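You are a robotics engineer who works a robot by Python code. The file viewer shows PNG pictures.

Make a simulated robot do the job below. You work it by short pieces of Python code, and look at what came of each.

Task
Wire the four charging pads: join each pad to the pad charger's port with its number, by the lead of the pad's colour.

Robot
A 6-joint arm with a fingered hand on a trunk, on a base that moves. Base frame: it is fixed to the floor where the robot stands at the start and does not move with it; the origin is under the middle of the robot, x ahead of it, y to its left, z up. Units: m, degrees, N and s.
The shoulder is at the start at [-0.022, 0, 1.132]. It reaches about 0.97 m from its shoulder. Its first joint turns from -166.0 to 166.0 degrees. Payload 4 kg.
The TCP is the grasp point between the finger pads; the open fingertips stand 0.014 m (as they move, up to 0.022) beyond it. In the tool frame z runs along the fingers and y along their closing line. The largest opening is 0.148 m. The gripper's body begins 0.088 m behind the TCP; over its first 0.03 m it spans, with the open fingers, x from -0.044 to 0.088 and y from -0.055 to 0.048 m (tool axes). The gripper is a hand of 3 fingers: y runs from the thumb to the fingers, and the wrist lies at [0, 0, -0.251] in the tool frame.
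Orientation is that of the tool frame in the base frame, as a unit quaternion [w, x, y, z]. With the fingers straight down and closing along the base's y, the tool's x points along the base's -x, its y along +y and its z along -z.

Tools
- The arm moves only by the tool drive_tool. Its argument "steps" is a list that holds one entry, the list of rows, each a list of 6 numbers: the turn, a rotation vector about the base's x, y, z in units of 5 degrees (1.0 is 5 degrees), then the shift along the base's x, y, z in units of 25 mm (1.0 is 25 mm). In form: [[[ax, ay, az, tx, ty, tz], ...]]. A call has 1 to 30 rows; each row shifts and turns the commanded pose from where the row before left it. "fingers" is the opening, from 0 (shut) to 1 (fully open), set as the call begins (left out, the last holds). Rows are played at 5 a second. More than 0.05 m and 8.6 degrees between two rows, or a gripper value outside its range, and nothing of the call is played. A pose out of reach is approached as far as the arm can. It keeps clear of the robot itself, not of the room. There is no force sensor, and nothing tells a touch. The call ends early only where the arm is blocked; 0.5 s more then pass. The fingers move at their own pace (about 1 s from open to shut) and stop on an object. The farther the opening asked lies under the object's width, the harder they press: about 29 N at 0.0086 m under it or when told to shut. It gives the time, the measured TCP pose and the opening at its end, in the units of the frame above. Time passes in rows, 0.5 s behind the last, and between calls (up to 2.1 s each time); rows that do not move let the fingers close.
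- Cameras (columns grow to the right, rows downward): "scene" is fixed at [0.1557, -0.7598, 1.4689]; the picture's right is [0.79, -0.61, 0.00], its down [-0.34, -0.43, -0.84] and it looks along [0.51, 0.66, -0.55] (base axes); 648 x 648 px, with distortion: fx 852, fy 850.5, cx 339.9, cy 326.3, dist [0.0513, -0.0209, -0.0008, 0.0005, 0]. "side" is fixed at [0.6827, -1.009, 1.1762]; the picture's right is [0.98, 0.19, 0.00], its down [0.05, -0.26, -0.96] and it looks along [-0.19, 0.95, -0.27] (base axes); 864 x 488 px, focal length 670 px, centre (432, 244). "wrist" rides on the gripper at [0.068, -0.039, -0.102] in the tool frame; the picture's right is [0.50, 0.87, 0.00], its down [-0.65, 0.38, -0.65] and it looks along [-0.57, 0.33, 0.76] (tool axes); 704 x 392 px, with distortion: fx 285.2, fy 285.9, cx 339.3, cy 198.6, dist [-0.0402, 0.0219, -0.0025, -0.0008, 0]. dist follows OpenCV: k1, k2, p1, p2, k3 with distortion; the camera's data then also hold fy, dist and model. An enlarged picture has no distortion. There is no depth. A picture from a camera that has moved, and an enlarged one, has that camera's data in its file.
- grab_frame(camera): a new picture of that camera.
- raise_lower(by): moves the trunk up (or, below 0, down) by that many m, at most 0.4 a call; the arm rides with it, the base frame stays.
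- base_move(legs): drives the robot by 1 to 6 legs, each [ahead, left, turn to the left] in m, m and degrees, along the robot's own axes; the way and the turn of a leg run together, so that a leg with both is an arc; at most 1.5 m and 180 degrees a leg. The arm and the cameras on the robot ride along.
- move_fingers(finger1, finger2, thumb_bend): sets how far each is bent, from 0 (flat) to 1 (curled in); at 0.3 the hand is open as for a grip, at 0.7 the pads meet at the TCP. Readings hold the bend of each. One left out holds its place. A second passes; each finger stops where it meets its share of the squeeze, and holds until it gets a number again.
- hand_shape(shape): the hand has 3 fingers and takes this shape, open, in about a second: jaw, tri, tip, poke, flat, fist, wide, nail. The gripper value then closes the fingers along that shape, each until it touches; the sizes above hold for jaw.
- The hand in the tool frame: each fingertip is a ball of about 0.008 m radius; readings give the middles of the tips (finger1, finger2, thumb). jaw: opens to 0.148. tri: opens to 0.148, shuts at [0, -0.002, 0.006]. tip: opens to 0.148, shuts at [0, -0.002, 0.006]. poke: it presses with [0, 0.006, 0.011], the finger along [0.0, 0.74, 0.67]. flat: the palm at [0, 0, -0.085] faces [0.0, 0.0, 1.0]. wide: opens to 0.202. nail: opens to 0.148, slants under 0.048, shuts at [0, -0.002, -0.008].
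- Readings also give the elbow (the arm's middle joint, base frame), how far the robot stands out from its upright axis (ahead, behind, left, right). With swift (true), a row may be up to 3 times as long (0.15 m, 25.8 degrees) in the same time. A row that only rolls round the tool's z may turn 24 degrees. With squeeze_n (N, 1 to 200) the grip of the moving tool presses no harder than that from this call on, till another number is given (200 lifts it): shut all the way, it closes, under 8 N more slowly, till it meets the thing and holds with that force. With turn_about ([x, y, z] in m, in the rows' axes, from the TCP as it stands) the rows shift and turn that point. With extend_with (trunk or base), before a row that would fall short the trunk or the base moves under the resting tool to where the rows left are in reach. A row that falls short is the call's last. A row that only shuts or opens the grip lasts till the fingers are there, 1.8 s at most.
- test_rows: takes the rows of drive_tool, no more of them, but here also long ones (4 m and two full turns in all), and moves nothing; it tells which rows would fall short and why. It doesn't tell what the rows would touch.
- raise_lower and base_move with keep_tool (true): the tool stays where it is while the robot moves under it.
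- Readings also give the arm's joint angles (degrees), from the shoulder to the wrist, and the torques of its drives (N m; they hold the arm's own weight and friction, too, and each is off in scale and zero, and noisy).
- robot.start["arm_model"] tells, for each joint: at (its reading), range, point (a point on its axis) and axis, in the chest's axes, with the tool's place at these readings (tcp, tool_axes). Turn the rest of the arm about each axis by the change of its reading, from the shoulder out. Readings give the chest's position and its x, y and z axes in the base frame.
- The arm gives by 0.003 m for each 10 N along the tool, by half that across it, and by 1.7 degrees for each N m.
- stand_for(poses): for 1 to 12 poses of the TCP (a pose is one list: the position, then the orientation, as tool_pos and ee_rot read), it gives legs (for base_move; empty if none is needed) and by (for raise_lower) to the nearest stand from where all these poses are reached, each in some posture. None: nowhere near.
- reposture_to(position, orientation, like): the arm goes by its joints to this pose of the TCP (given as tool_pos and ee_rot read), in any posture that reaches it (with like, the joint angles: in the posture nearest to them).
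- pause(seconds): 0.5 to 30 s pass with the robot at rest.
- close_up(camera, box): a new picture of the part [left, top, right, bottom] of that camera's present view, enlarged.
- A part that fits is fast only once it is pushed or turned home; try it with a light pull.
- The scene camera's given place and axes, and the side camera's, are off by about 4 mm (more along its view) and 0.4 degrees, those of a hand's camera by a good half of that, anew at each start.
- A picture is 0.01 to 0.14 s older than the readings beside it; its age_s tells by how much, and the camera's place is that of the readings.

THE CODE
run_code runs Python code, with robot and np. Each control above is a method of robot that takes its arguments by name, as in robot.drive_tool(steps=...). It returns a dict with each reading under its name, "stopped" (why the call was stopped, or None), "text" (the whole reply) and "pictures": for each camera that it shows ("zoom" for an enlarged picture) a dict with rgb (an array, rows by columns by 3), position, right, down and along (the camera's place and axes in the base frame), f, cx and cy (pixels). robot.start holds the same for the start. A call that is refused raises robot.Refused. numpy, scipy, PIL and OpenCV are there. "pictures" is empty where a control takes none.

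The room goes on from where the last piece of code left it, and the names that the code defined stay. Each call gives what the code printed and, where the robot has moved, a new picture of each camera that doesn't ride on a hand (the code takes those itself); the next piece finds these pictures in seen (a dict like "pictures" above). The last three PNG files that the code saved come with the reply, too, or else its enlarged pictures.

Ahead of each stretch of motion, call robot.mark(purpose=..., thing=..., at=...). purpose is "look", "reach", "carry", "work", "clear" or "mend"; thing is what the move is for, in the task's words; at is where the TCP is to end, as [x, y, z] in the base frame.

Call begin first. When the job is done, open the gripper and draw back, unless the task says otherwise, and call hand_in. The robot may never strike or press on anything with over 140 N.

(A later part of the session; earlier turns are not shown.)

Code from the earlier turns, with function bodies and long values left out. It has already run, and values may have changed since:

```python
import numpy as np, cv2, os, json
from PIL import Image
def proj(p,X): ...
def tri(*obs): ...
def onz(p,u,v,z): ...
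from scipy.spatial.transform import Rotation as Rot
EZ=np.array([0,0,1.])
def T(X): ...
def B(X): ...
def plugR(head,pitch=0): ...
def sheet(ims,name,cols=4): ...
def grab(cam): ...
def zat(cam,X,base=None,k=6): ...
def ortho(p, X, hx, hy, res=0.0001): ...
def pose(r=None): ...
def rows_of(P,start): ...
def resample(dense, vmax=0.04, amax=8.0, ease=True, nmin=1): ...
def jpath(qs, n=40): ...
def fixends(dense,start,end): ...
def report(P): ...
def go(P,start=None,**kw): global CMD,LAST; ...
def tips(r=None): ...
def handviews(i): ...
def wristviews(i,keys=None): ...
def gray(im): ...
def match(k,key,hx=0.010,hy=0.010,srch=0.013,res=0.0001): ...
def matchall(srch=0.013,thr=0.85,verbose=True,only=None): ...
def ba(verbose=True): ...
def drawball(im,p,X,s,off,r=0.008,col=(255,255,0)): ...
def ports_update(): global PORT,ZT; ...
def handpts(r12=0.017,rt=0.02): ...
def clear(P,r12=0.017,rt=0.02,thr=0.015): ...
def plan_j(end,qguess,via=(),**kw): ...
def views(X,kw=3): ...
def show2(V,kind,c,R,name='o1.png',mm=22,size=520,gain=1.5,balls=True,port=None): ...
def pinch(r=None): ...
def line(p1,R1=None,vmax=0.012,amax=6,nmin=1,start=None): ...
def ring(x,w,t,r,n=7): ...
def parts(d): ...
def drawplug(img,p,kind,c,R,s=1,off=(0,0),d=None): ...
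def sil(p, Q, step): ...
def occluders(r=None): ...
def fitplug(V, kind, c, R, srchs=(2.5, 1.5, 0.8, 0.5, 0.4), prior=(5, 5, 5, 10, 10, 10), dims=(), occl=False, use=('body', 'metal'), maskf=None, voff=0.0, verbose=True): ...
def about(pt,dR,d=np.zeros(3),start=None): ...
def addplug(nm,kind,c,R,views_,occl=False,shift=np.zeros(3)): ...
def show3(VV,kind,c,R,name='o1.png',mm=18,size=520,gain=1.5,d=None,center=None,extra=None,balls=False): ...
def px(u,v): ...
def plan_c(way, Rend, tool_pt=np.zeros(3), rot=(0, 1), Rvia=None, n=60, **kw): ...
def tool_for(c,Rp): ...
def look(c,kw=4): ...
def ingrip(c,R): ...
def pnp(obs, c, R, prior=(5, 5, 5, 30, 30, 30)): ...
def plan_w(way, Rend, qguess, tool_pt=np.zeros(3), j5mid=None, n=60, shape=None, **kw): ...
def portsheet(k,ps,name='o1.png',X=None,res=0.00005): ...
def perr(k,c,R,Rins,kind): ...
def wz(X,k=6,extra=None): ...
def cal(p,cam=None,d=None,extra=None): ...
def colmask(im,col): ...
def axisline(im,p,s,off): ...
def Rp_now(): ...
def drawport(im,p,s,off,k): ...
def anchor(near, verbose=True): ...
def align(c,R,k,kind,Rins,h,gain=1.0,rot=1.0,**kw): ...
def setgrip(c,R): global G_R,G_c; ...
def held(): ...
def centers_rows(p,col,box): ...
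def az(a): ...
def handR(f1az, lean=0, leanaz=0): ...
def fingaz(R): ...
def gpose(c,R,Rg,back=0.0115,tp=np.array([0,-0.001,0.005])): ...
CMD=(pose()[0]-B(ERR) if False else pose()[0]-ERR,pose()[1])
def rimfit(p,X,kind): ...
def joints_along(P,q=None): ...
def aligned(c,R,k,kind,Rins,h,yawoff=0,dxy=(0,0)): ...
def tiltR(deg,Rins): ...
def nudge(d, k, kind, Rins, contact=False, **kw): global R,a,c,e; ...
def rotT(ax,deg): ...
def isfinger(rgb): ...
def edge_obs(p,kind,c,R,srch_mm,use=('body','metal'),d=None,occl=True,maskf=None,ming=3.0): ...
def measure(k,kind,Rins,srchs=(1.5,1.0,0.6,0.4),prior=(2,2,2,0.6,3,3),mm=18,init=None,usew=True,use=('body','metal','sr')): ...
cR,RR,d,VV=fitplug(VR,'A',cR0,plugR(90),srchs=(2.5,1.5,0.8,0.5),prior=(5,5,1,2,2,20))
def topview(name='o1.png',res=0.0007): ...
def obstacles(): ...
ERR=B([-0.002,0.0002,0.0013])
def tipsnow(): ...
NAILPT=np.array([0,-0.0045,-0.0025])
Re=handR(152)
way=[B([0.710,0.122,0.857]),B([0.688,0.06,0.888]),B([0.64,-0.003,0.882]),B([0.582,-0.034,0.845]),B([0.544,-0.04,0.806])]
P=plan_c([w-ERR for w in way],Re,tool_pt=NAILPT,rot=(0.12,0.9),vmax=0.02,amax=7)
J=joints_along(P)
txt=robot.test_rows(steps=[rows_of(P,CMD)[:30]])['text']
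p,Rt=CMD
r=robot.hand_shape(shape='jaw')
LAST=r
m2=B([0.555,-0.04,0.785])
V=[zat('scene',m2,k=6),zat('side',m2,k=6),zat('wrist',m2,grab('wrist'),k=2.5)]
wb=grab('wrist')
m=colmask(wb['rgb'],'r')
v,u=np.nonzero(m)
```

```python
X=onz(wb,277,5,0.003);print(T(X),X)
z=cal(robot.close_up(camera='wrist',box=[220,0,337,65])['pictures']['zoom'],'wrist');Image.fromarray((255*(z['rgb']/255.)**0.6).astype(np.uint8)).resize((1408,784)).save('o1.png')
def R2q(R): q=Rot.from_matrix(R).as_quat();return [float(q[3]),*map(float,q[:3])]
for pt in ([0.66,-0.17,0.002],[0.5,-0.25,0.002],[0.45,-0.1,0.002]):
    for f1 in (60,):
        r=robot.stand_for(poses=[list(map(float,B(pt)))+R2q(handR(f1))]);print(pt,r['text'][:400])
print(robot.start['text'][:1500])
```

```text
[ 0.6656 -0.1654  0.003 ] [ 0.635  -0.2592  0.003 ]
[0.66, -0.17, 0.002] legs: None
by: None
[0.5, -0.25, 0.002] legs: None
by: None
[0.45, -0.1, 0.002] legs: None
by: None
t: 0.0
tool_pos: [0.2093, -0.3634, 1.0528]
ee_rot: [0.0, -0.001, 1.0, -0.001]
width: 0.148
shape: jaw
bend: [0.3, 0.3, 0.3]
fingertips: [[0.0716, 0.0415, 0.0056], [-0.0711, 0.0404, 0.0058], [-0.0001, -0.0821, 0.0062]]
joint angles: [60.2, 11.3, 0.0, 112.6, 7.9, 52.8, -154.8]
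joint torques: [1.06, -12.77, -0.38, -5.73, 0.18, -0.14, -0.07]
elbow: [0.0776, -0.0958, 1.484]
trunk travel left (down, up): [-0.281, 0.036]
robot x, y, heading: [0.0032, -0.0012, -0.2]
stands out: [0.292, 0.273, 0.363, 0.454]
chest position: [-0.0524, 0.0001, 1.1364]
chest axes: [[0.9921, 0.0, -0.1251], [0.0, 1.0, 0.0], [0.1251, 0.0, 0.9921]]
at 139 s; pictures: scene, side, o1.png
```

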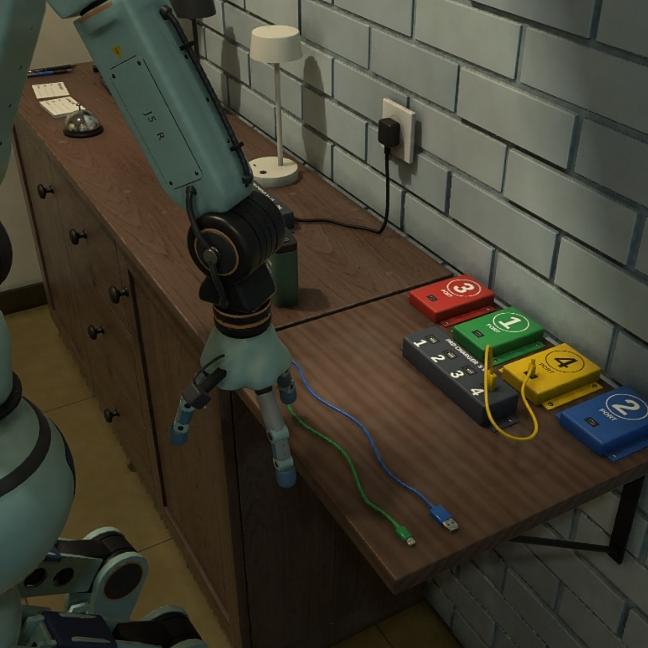

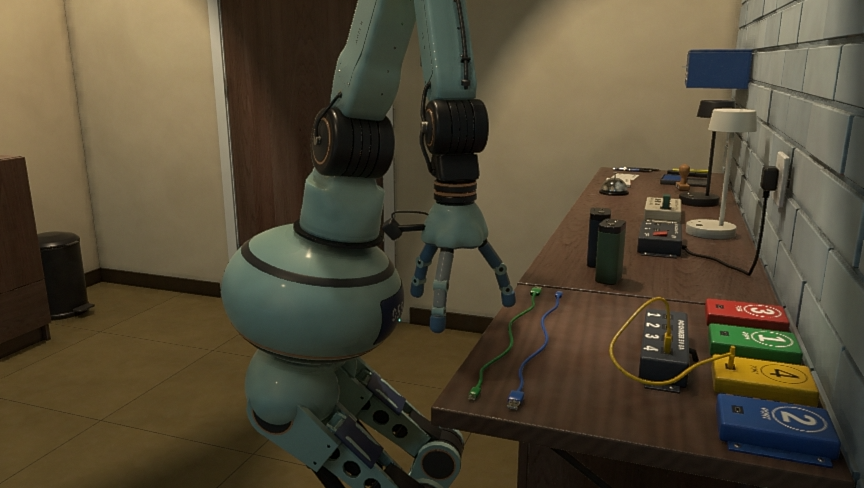

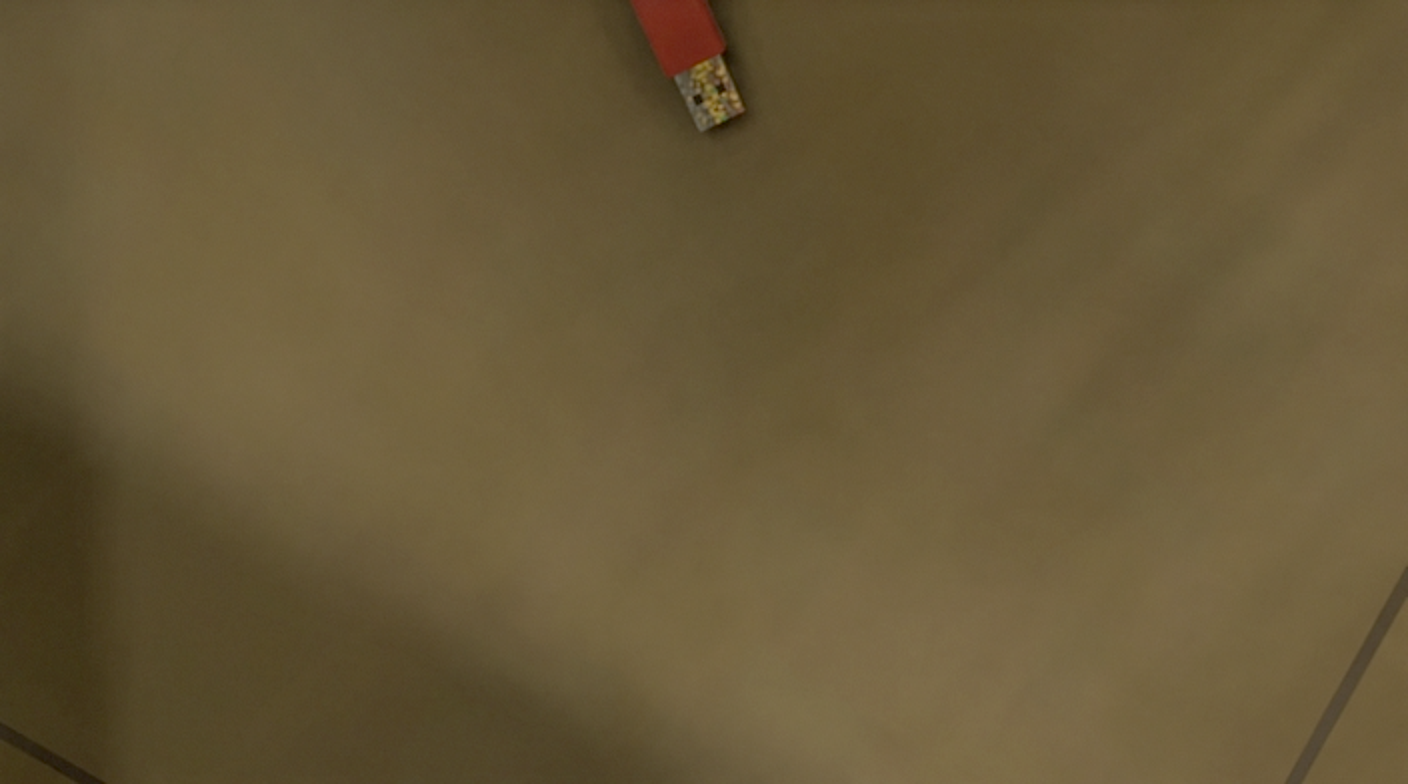

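```python
import time
t0=time.time()
for z in (0.02,0.05,0.1,0.15,0.2,0.3):
    for lean,laz in ((0,0),(20,135)):
        r=robot.stand_for(poses=[list(map(float,B([0.665,-0.18,z])))+R2q(handR(60,lean,laz))]);print(z,lean,r['text'][:200].replace('\n',' '),round(time.time()-t0))
```

```text
0.02 0 legs: None by: None 0
0.02 20 legs: None by: None 0
0.05 0 legs: None by: None 0
0.05 20 legs: None by: None 0
0.1 0 legs: None by: None 1
0.1 20 legs: [[0.0, -0.15, 0.0]] by: -0.1 1
0.15 0 legs: [[0.0, -0.15, 0.0]] by: -0.1 1
0.15 20 legs: [[0.0, -0.15, 0.0]] by: -0.1 1
0.2 0 legs: [[0.0, -0.15, 0.0]] by: -0.1 1
0.2 20 legs: [[0.0, -0.15, 0.0]] by: -0.1 1
0.3 0 legs: [[0.0, -0.075, 0.0]] by: -0.1 2
0.3 20 legs: [] by: -0.1 2
at 139 s; pictures: scene, side
```

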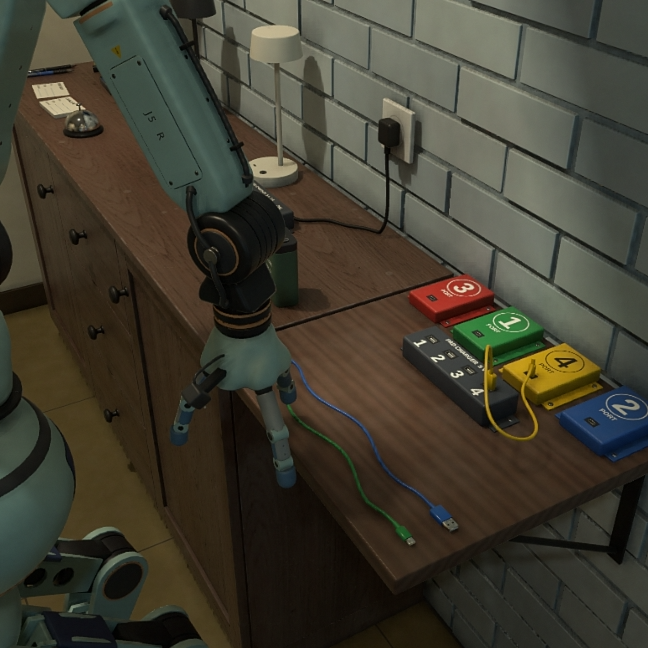

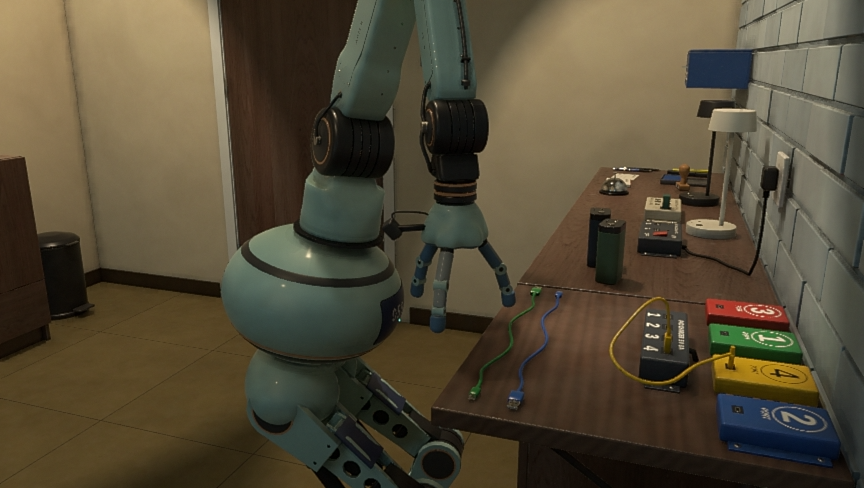

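```python
Rv=handR(60,22,-30)
tgt=B([0.50,-0.22,0.87])
P=plan_c([B([0.53,-0.11,0.862]),tgt],Rv,vmax=0.03,amax=8)
pv=tgt+Rv@np.array([0.068,-0.039,-0.102]);print('cam',T(pv),'looks',T(Rv@np.array([-0.57,0.33,0.76])))
J=joints_along(P);print(len(P),J.round()[[0,len(P)//2,-1]])
txt=robot.test_rows(steps=[rows_of(P,CMD)[:30]])['text'];print(txt[:100]);assert 'every row' in txt
robot.mark(purpose='mend',thing='red lead: find it on the floor',at=list(map(float,tgt)))
go(P,fingers=0.6)
wb=grab('wrist');F1=wb;Image.fromarray((255*(wb['rgb']/255.)**0.7).astype(np.uint8)).resize((1408,784)).save('o1.png')
def floormap(ps,name='o2.png',X=B([0.45,-0.35,0]),hx=0.65,hy=0.8,res=0.0016):
    ims=[]
    for p in ps:
        im=np.ascontiguousarray((255*(ortho(p,X,hx,hy,res)/255.)**0.6).astype(np.uint8));h,w=im.shape[:2];Xt=T(X)
        for gx in np.arange(-0.4,1.3,0.2):
            v=int(h/2-(gx-Xt[0])/res);cv2.line(im,(0,v),(w,v),(0,255,255),1);cv2.putText(im,f'{gx:.1f}',(2,v-2),0,0.45,(0,255,255),1)
        for gy in np.arange(-1.4,0.9,0.2):
            u=int(w/2-(gy-Xt[1])/res);cv2.line(im,(u,0),(u,h),(0,255,255),1);cv2.putText(im,f'{gy:.1f}',(u+2,12),0,0.45,(0,255,255),1)
        ims.append(im)
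    sheet(ims,name,len(ims))
floormap([wb])
```

```text
cam [ 0.4984 -0.1736  0.99  ] looks [ 0.0474 -0.4069 -0.9185]
13 [[  49.    9.  136.   15.   29. -142.    0.]
 [  57.   17.  120.    1.   47.  -92.    0.]
 [  66.   31.   99.   -1.   65.  -59.    0.]]
every row is in reach
fingertips at the last pose, as now bent (base frame): [[0.508, -0.225, 0.865]
t 142.4 T [ 0.498  -0.221   0.8726] err mm [-2.  -1.   2.6] deg [-0.02 -0.35 -0.12] w 0.0888 [0.46, 0.46, 0.46] [[0.0453, 0.0265, 0.0054], [-0.0446, 0.0263, 0.0063], [0.0, -0.0522, 0.0056]] [66.8, 30.6, 0.0, 99.0, -0.9, 65.3, -59.4]
at 142 s; pictures: scene, side, o1.png, o2.png
```

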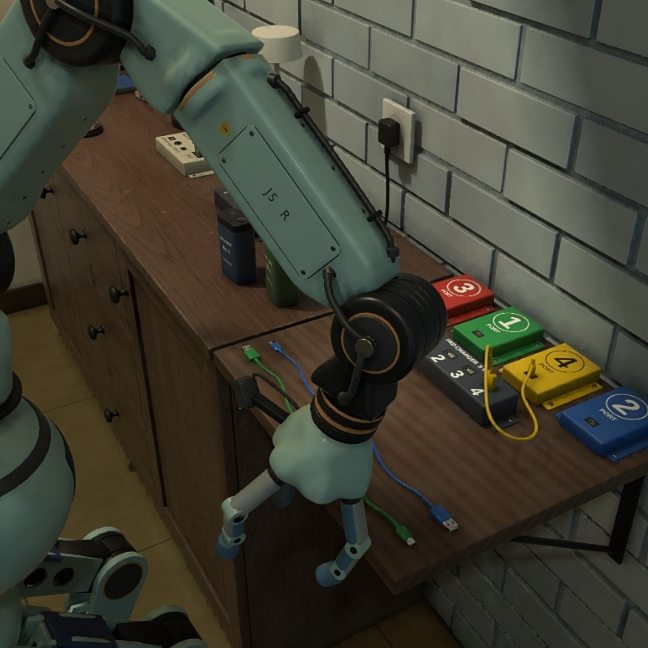

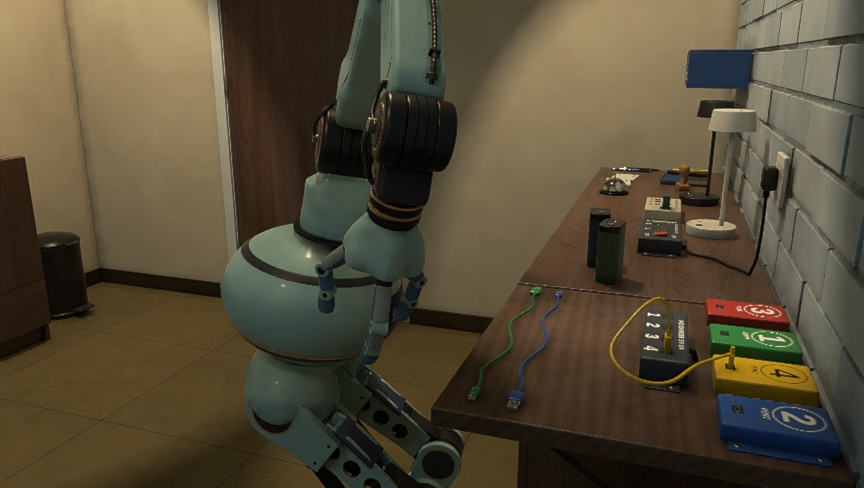

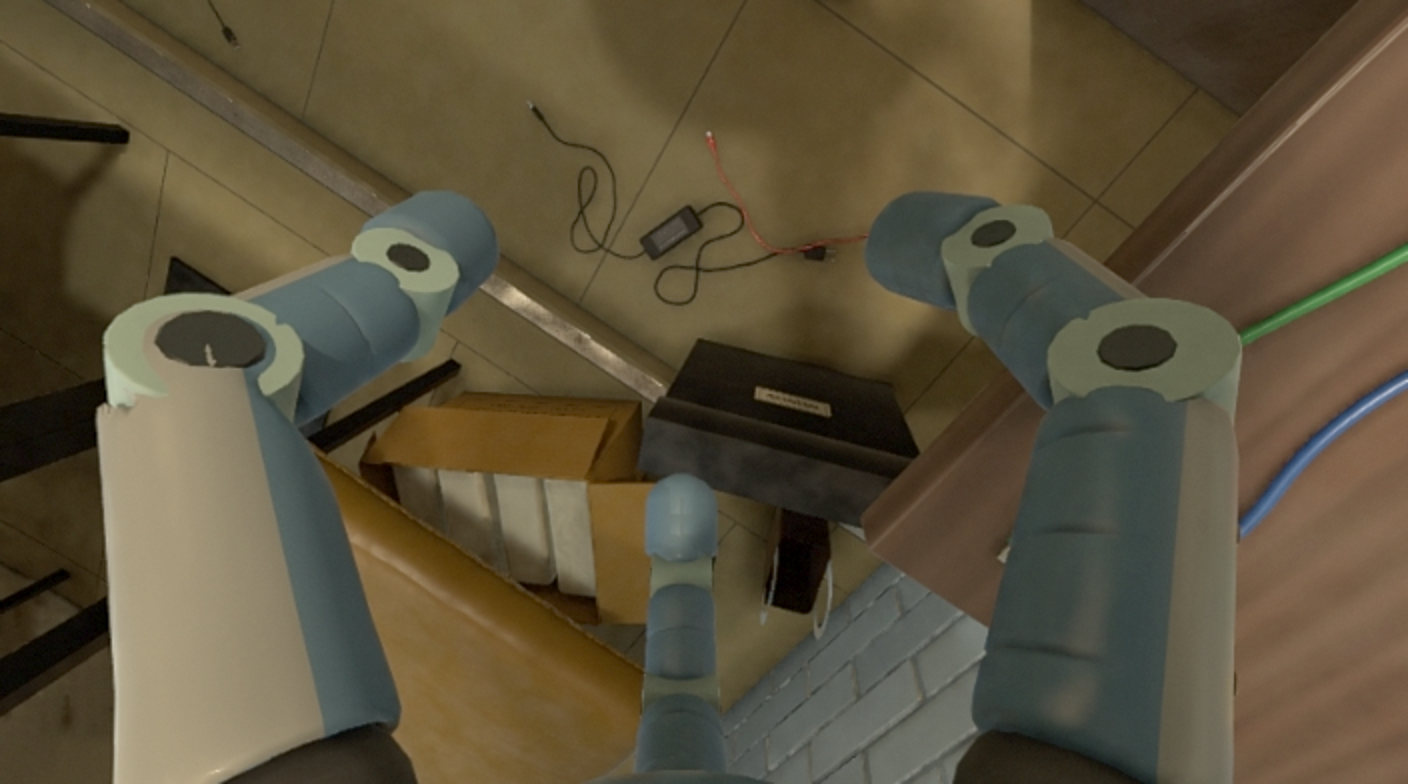

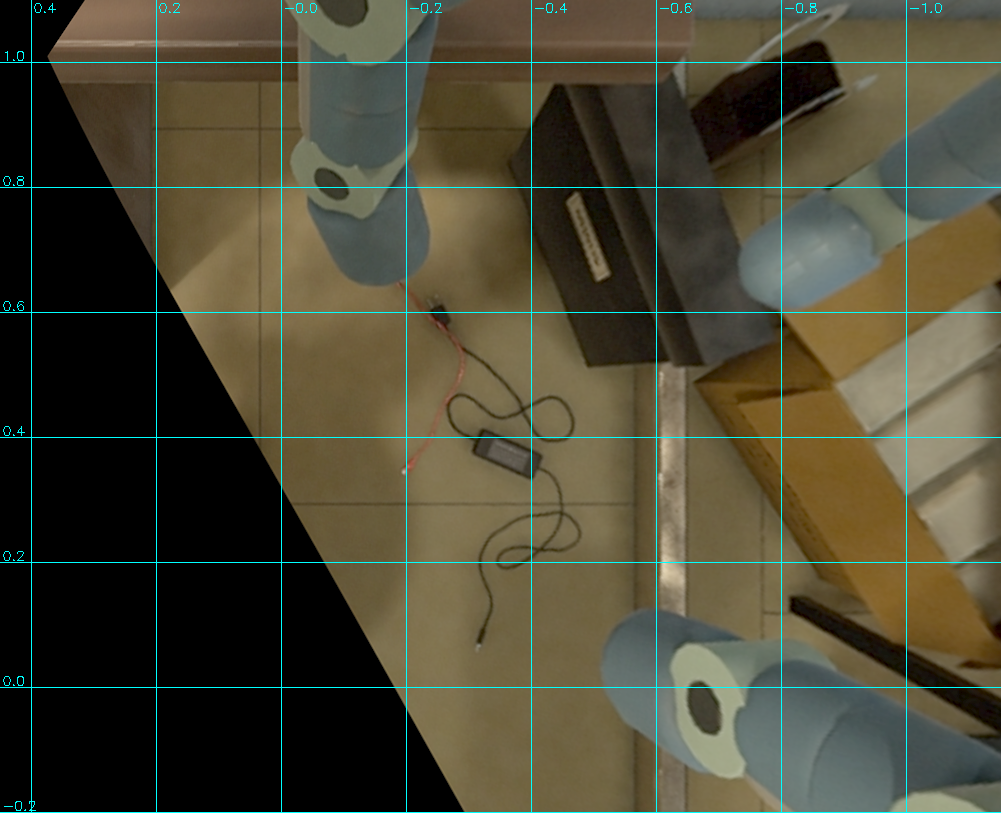

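```python
def longrows(way,start=None):
    rows=[];p0,R0_=start or CMD
    for p,R in way:
        rows.append(list(map(float,np.r_[Rot.from_matrix(R@R0_.T).as_rotvec(degrees=True)/5,(p-p0)/0.025])));p0,R0_=p,R
    return rows
bx=np.array([0.3504,0.124,0])
for d in (0.2,0.3,0.4,0.5):
    for z in (0.002,0.06):
        t=bx+np.array([d,0,z])
        txt=robot.test_rows(steps=[longrows([(bx+np.array([0.45,0,0.7]),handR(60)),(t,handR(60))])])['text'];print(d,z,txt.split('\n')[0][:420])
print(T(onz(wb,0,0,0)) if False else '')
```

```text
0.2 0.002 would fall short: row 2 (row 2: joint 2 at its end (1 is at the shoulder); short by 0.176 m and 0.0 degrees; no clear posture reaches the last pose from here; with extend_with the robot looks for a place from which the rows are in reach)
0.2 0.06 would fall short: row 2 (row 2: joint 2 at its end (1 is at the shoulder); short by 0.115 m and 0.0 degrees; no clear posture reaches the last pose from here; it does with the base 0.0 m ahead and -0.3 to the left and the trunk moved by -0.15; with extend_with the robot looks for a place from which the rows are in reach)
0.3 0.002 would fall short: row 2 (row 2: joint 2 at its end (1 is at the shoulder); short by 0.185 m and 0.0 degrees; no clear posture reaches the last pose from here; with extend_with the robot looks for a place from which the rows are in reach)
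0.3 0.06 would fall short: row 2 (row 2: joint 2 at its end (1 is at the shoulder); short by 0.123 m and 0.0 degrees; no clear posture reaches the last pose from here; with extend_with the robot looks for a place from which the rows are in reach)
0.4 0.002 would fall short: row 2 (row 2: joint 2 at its end (1 is at the shoulder); short by 0.216 m and 0.0 degrees; no clear posture reaches the last pose from here; with extend_with the robot looks for a place from which the rows are in reach)
0.4 0.06 would fall short: row 2 (row 2: joint 2 at its end (1 is at the shoulder); short by 0.156 m and 0.0 degrees; the last pose is in reach with the trunk moved by -0.15 m; with extend_with the robot looks for a place from which the rows are in reach)
0.5 0.002 would fall short: row 2 (row 2: joint 2 at its end (1 is at the shoulder); short by 0.266 m and 0.0 degrees; no clear posture reaches the last pose from here; with extend_with the robot looks for a place from which the rows are in reach)
0.5 0.06 would fall short: row 2 (row 2: joint 2 at its end (1 is at the shoulder); short by 0.211 m and 0.0 degrees; no clear posture reaches the last pose from here; it does with the base 0.212 m ahead and 0.212 to the left and the trunk moved by -0.15; with extend_with the robot looks for a place from which the rows are in reach)
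at 142 s; pictures: scene, side
```

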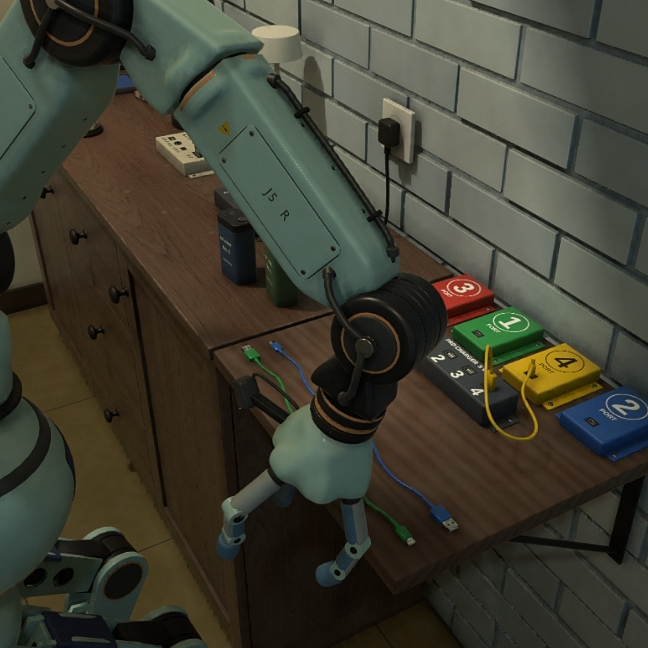

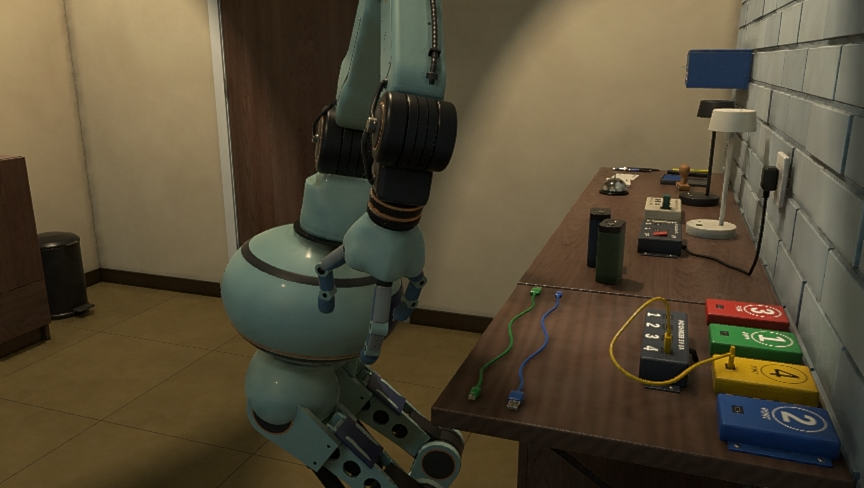

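```python
def okwith(t,R):
    txt=robot.test_rows(steps=[longrows([(bx+np.array([0.45,0,0.7]),handR(60)),(t,R)])])['text']
    return 'every row' in txt or 'the last pose is in reach with the trunk' in txt
def zmin(d,a,R,lo=-0.04,hi=0.14):
    t=lambda z:bx+np.array([d*np.cos(np.radians(a)),d*np.sin(np.radians(a)),z])
    if not okwith(t(hi),R): return None
    for _ in range(5):
        m=(lo+hi)/2
        if okwith(t(m),R): hi=m
        else: lo=m
    return round(hi,3)
t0=time.time()
for a in (0,-25,-50):
    print(a,[(d,zmin(d,a,handR(60))) for d in (0.3,0.33,0.36,0.4,0.44)],round(time.time()-t0))
```

```text
0 [(0.3, 0.112), (0.33, 0.089), (0.36, 0.022), (0.4, 0.039), (0.44, 0.061)] 8
-25 [(0.3, 0.112), (0.33, 0.078), (0.36, 0.022), (0.4, 0.039), (0.44, 0.061)] 15
-50 [(0.3, 0.112), (0.33, 0.022), (0.36, 0.028), (0.4, 0.044), (0.44, 0.067)] 25
at 142 s; pictures: scene, side
```

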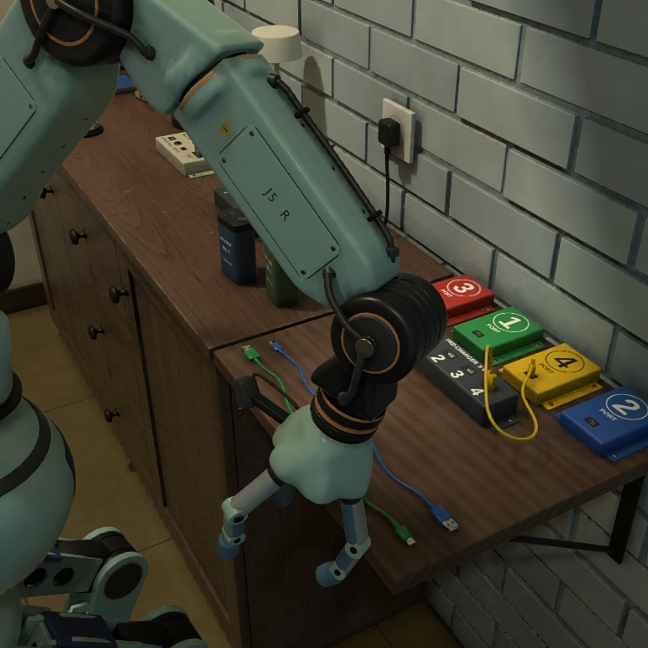

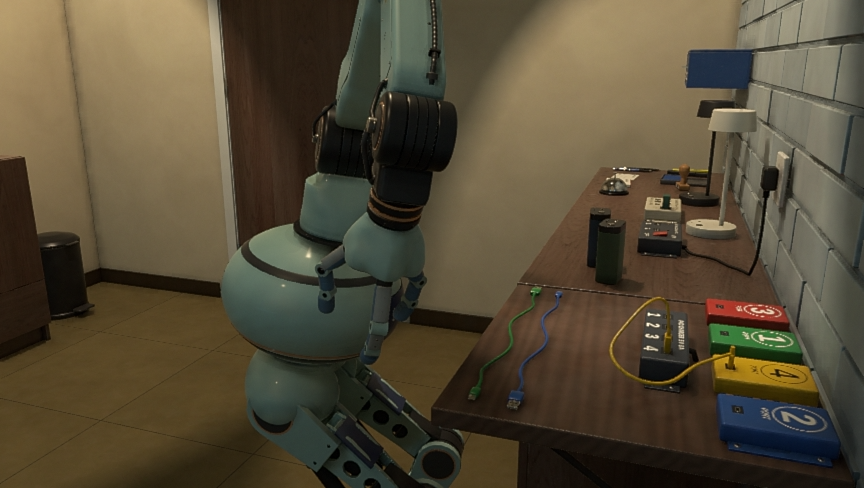

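```python
for a in (-60,-75,-95):
    print(a,[(d,zmin(d,a,handR(60))) for d in (0.27,0.3,0.33,0.36)],round(time.time()-t0))
Xc=onz(wb,355,70,0.003);Z=zat('wrist',Xc,wb,k=6);Z2=zat('wrist',B([0.52,-0.28,0]),wb,k=4)
floormap([Z],'o1.png',X=Xc,hx=0.06,hy=0.06,res=0.0002);print(T(Xc))
Image.fromarray((255*(Z2['rgb']/255.)**0.6).astype(np.uint8)).resize((1408,784)).save('o2.png')
```

```text
-60 [(0.27, None), (0.3, 0.101), (0.33, 0.028), (0.36, 0.033)] 60
-75 [(0.27, 0.112), (0.3, 0.101), (0.33, 0.039), (0.36, 0.044)] 66
-95 [(0.27, 0.112), (0.3, 0.112), (0.33, 0.056), (0.36, 0.061)] 73
[ 0.3545 -0.2027  0.003 ]
at 142 s; pictures: scene, side, o1.png, o2.png
```

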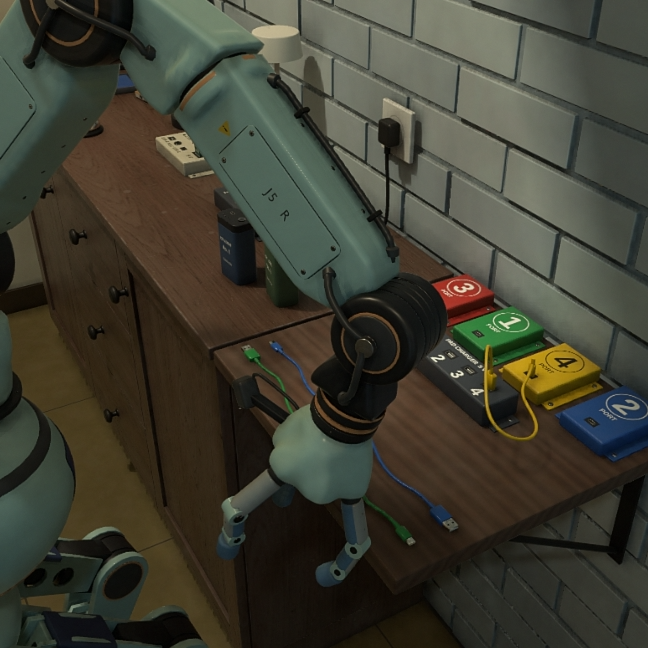

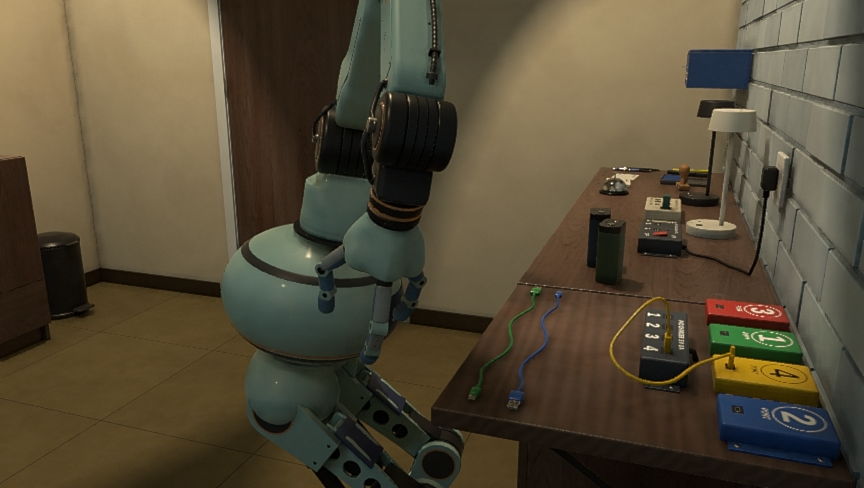

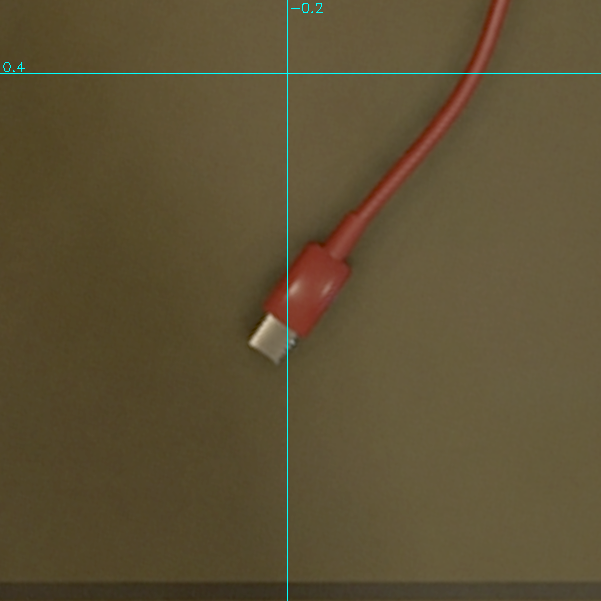

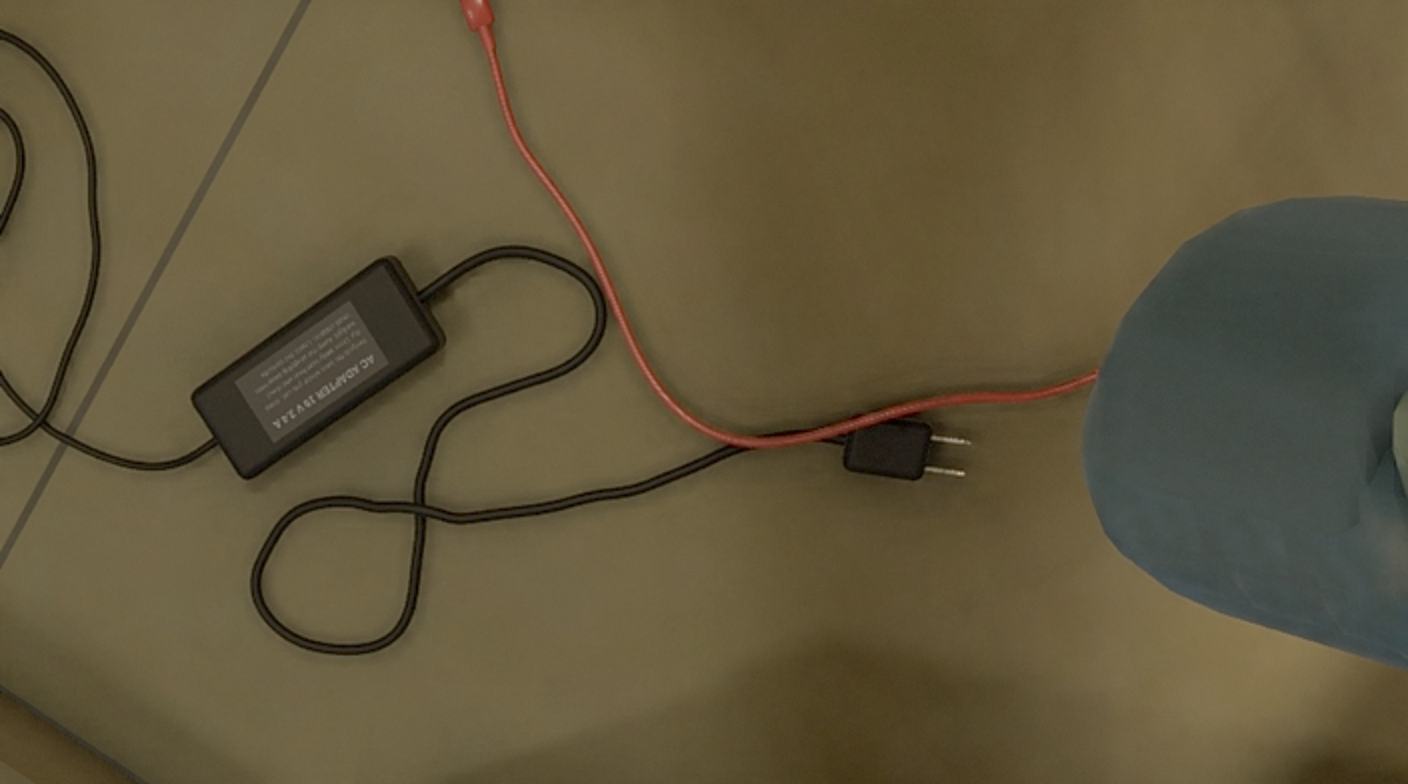

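```python
XcF=B([0.3562,-0.204,0.003])
ctr=XcF-az(-65)*0.350;d=ctr-bx;print(T(ctr),d)
robot.mark(purpose='mend',thing='red lead: pick it up from the floor',at=list(map(float,XcF)))
r=robot.base_move(legs=[[float(d[0]),float(d[1]),0],[0,0,-33]]);LAST=r;print(r['text'])
r=robot.raise_lower(by=-0.182);LAST=r;print(r['text'])
CMD=pose();wb=grab('wrist');Image.fromarray((255*(wb['rgb']/255.)**0.7).astype(np.uint8)).resize((1408,784)).save('o1.png')
```

```text
[0.2083 0.1132 0.003 ] [-0.128  -0.0419  0.003 ]
t: 145.3
tool_pos: [0.0873, -0.3224, 0.8715]
ee_rot: [-0.188, 0.895, 0.405, 0.019]
width: 0.0887
shape: jaw
bend: [0.46, 0.46, 0.46]
fingertips: [[0.0453, 0.0265, 0.0054], [-0.0446, 0.0263, 0.0063], [0.0, -0.0522, 0.0056]]
joint angles: [66.8, 30.6, 0.0, 99.0, -0.9, 65.2, -59.5]
joint torques: [2.49, -17.4, -0.8, -5.06, -0.04, 0.3, 0.0]
elbow: [0.1992, -0.1429, 1.3134]
trunk travel left (down, up): [-0.183, 0.134]
robot x, y, heading: [0.2246, 0.0783, -33.1]
stands out: [0.26, 0.312, 0.363, 0.531]
chest position: [0.1671, 0.1203, 1.0384]
chest axes: [[0.8216, -0.5393, -0.1848], [0.5487, 0.836, 0.0001], [0.1544, -0.1015, 0.9828]]
t: 148.0
tool_pos: [0.0869, -0.322, 0.6918]
ee_rot: [-0.188, 0.895, 0.405, 0.019]
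width: 0.0887
shape: jaw
bend: [0.46, 0.46, 0.46]
fingertips: [[0.0453, 0.0265, 0.0054], [-0.0446, 0.0263, 0.0063], [0.0, -0.0522, 0.0056]]
joint angles: [70.1, 28.7, 0.0, 101.4, 1.6, 63.6, -64.6]
joint torques: [3.19, -16.23, -0.55, -4.65, -0.02, 0.16, -0.05]
elbow: [0.2254, -0.1578, 1.1337]
trunk travel left (down, up): [-0.001, 0.316]
robot x, y, heading: [0.2245, 0.0784, -33.1]
stands out: [0.26, 0.307, 0.363, 0.529]
chest position: [0.1904, 0.1065, 0.8592]
chest axes: [[0.8109, -0.5327, -0.2424], [0.549, 0.8358, 0.0], [0.2026, -0.1331, 0.9702]]
at 148 s; pictures: scene, side, o1.png
```

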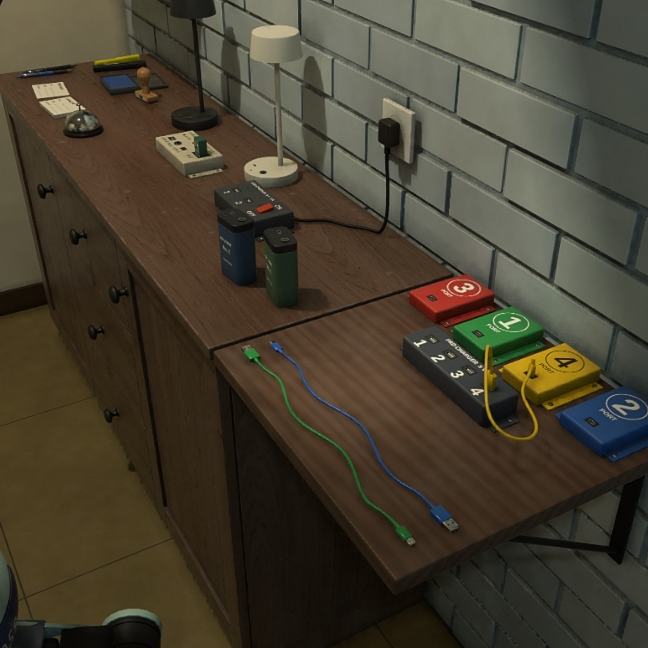

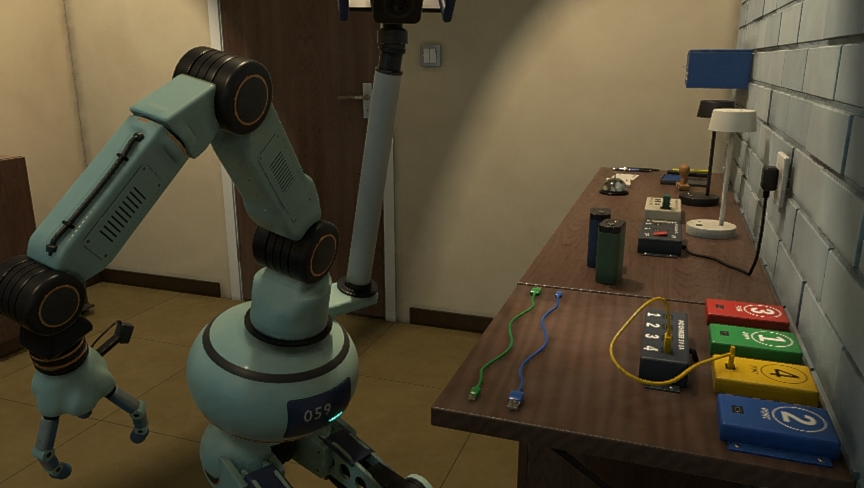

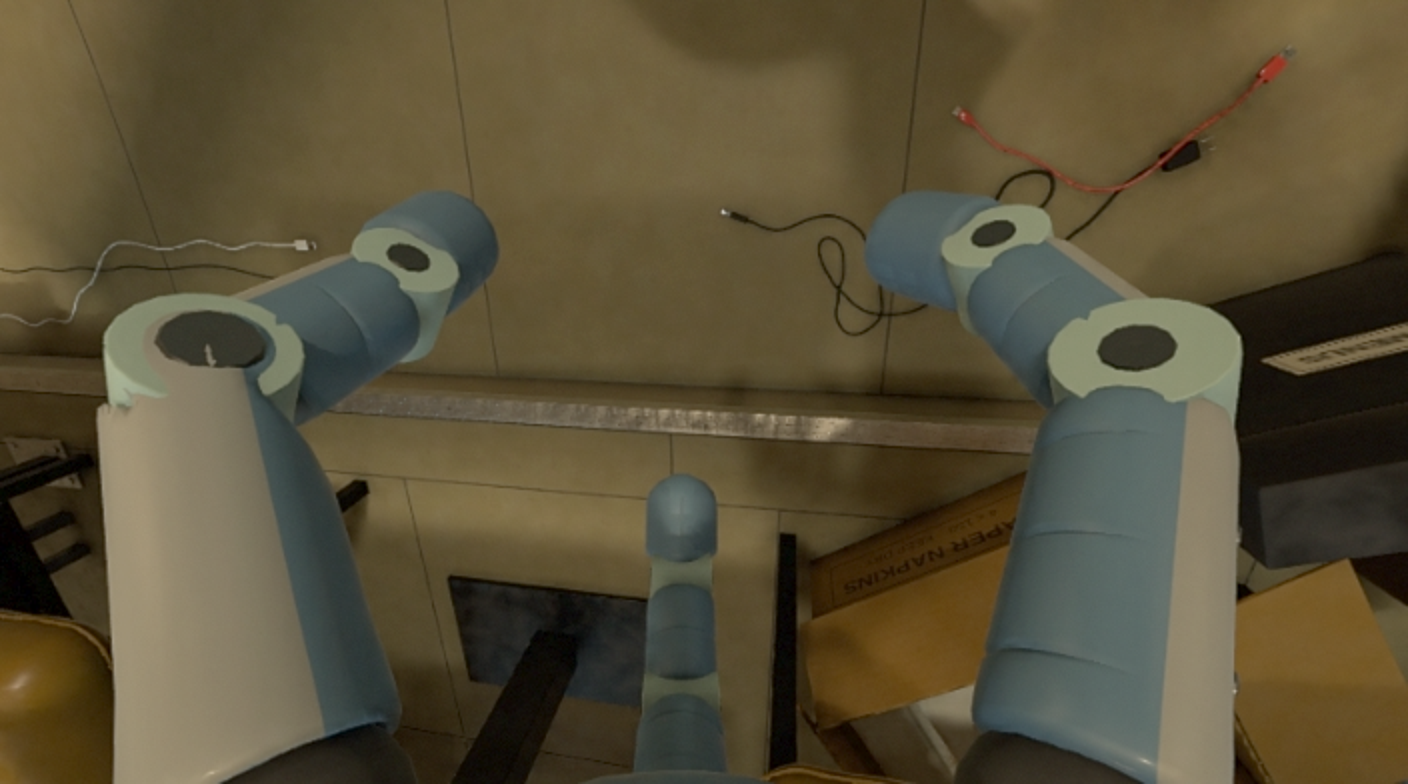

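```python
Xc2=onz(wb,965/2,117/2,0.003);print(T(Xc2),T(tri((wb,965/2,117/2),(F1,*proj(F1,XcF)[0]))[0]))
bx=np.array([0.2245,0.0784,0]);print(np.linalg.norm((Xc2-bx)[:2]))
Rf=handR(-62);tf=Xc2-Rf@np.array([0,-0.004,0]);tf[2]=0.06
P=plan_c([B([0.24,-0.32,0.56]),B([0.35,-0.29,0.33]),B([0.365,-0.24,0.15]),tf],Rf,rot=(0.05,0.8),vmax=0.048,amax=8.3)
print(len(P));J=joints_along(P);print(J.round()[::2],J[-1].round(1))
txt=robot.test_rows(steps=[rows_of(P,CMD)[:30]])['text'];print(txt[:400])
for z in (0.01,0.0,-0.005,-0.01):
    t=tf.copy();t[2]=z;print(z,robot.test_rows(steps=[rows_of(P+[(t,Rf)],CMD)[:30]])['text'][:200].split('\n')[0],joints_along([(t,Rf)],q=np.r_[J[-1][:2],0,J[-1][2:6]]).round(1))
```

```text
[ 0.3564 -0.2055  0.003 ] [ 0.3563 -0.2047  0.0025]
0.3471865336242323
17
[[ 69.  30. 101.   2.  62. -63.   0.]
 [ 62.  36. 101.   8.  55. -48.   0.]
 [ 56.  42. 101.  14.  46. -33.   0.]
 [ 50.  50. 100.  22.  35. -21.   0.]
 [ 45.  59.  98.  32.  25. -12.   0.]
 [ 40.  69.  93.  48.  16. -10.   0.]
 [ 35.  81.  87.  79.   9. -22.   0.]
 [ 32.  94.  75.  98.   7. -32.   0.]
 [ 30. 104.  64.  89.   7. -22.   0.]] [ 30.  104.   63.7  89.2   7.  -21.6   0. ]
every row is in reach
fingertips at the last pose, as now bent (base frame): [[0.339, -0.307, 0.053], [0.27, -0.249, 0.052], [0.355, -0.218, 0.052]]
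0.01 every row is in reach [[ 29.3 115.1  45.2  42.8  10.1  26.    0. ]]
0.0 every row is in reach [[ 29.2 118.   40.1  35.3  11.8  33.8   0. ]]
-0.005 would fall short: row 18 (row 18: joint 2 at its end (1 is at the shoulder); short by 0.005 m and 0.0 degrees; no clear posture reaches the last pose from here; with extend_with the robot looks for a  [[ 29.  118.   40.4  36.4  11.3  32.8   4.6]]
-0.01 would fall short: row 18 (row 18: joint 2 at its end (1 is at the shoulder); short by 0.01 m and 0.0 degrees; no clear posture reaches the last pose from here; with extend_with the robot looks for a p [[ 28.9 118.   40.7  37.6  10.8  31.6   9.2]]
at 148 s; pictures: scene, side
```

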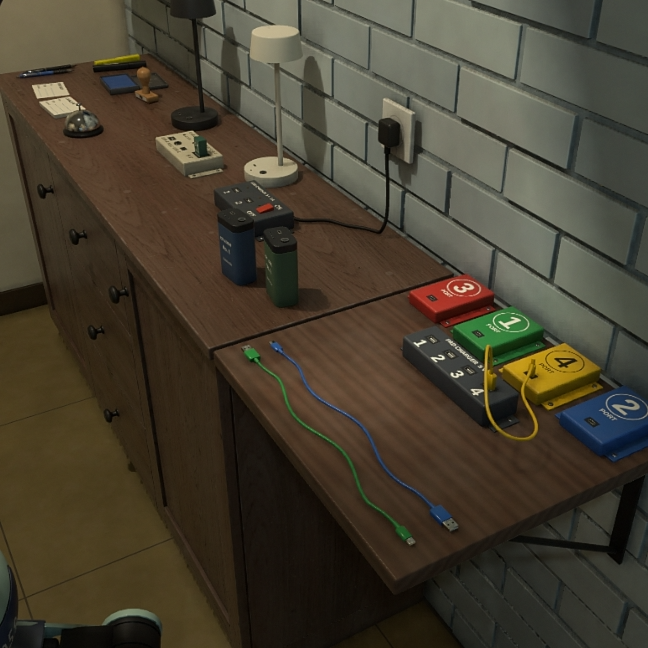

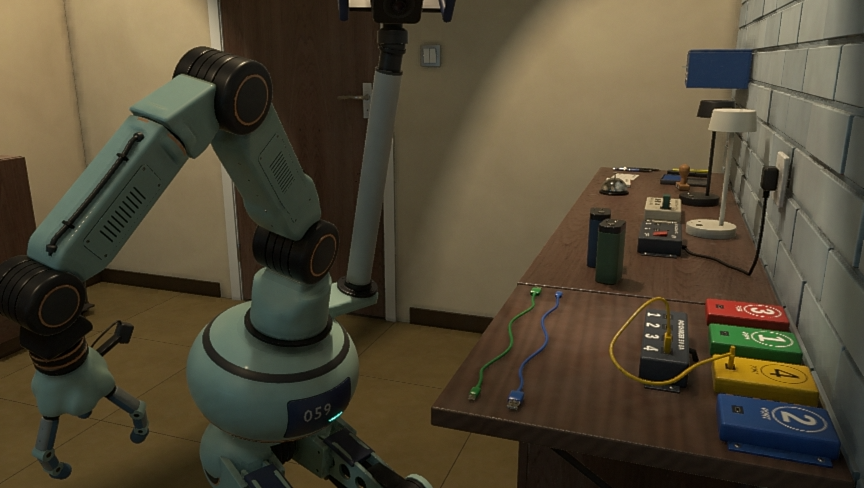

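```python
r=robot.hand_shape(shape='nail');LAST=r
Rf=handR(-62,2.5,115);tf=Xc2-Rf@np.array([0,-0.003,0]);tf=tf-Rf[:,2]*0.038
P=plan_c([B([0.24,-0.32,0.56]),B([0.35,-0.29,0.33]),B([0.365,-0.24,0.15]),tf],Rf,rot=(0.05,0.8),vmax=0.046,amax=8.3)
txt=robot.test_rows(steps=[rows_of(P,CMD)[:30]])['text'];print(txt[:100]);assert 'every row' in txt
t=tf+Rf[:,2]*0.044;print(t,robot.test_rows(steps=[rows_of(P+[(t,Rf)],CMD)[:30]])['text'][:200])
go(P,fingers=0.17)
wb=grab('wrist');Image.fromarray((255*(wb['rgb']/255.)**0.7).astype(np.uint8)).resize((1408,784)).save('o2.png')
W1=zat('wrist',Xc2,wb,k=5);Rc0=plugR(148);c0=Xc2+Rc0[:,0]*0.008
show3([W1],'C',c0,Rc0,mm=24,size=700,gain=2.0)
```

```text
every row is in reach
fingertips at the last pose, as now bent (base frame): [[0.349, -0.333, 0.037]
[ 0.3213 -0.257  -0.0029] every row is in reach
fingertips at the last pose, as now bent (base frame): [[0.35, -0.335, -0.007], [0.242, -0.244, -0.012], [0.375, -0.196, -0.013]]
t 153.1 T [ 0.3535 -0.206   0.0387] err mm [-0.6  0.5 -2.3] deg [-0.12  0.27 -0.1 ] w 0.0245 [0.69, 0.69, 0.57] [[0.0182, 0.0105, -0.0084], [-0.0179, 0.0095, -0.0083], [0.0011, -0.0208, -0.0079]] [29.1, 107.9, 0.0, 59.5, 109.8, 6.4, -41.0]
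at 153 s; pictures: scene, side, o2.png, o1.png
```

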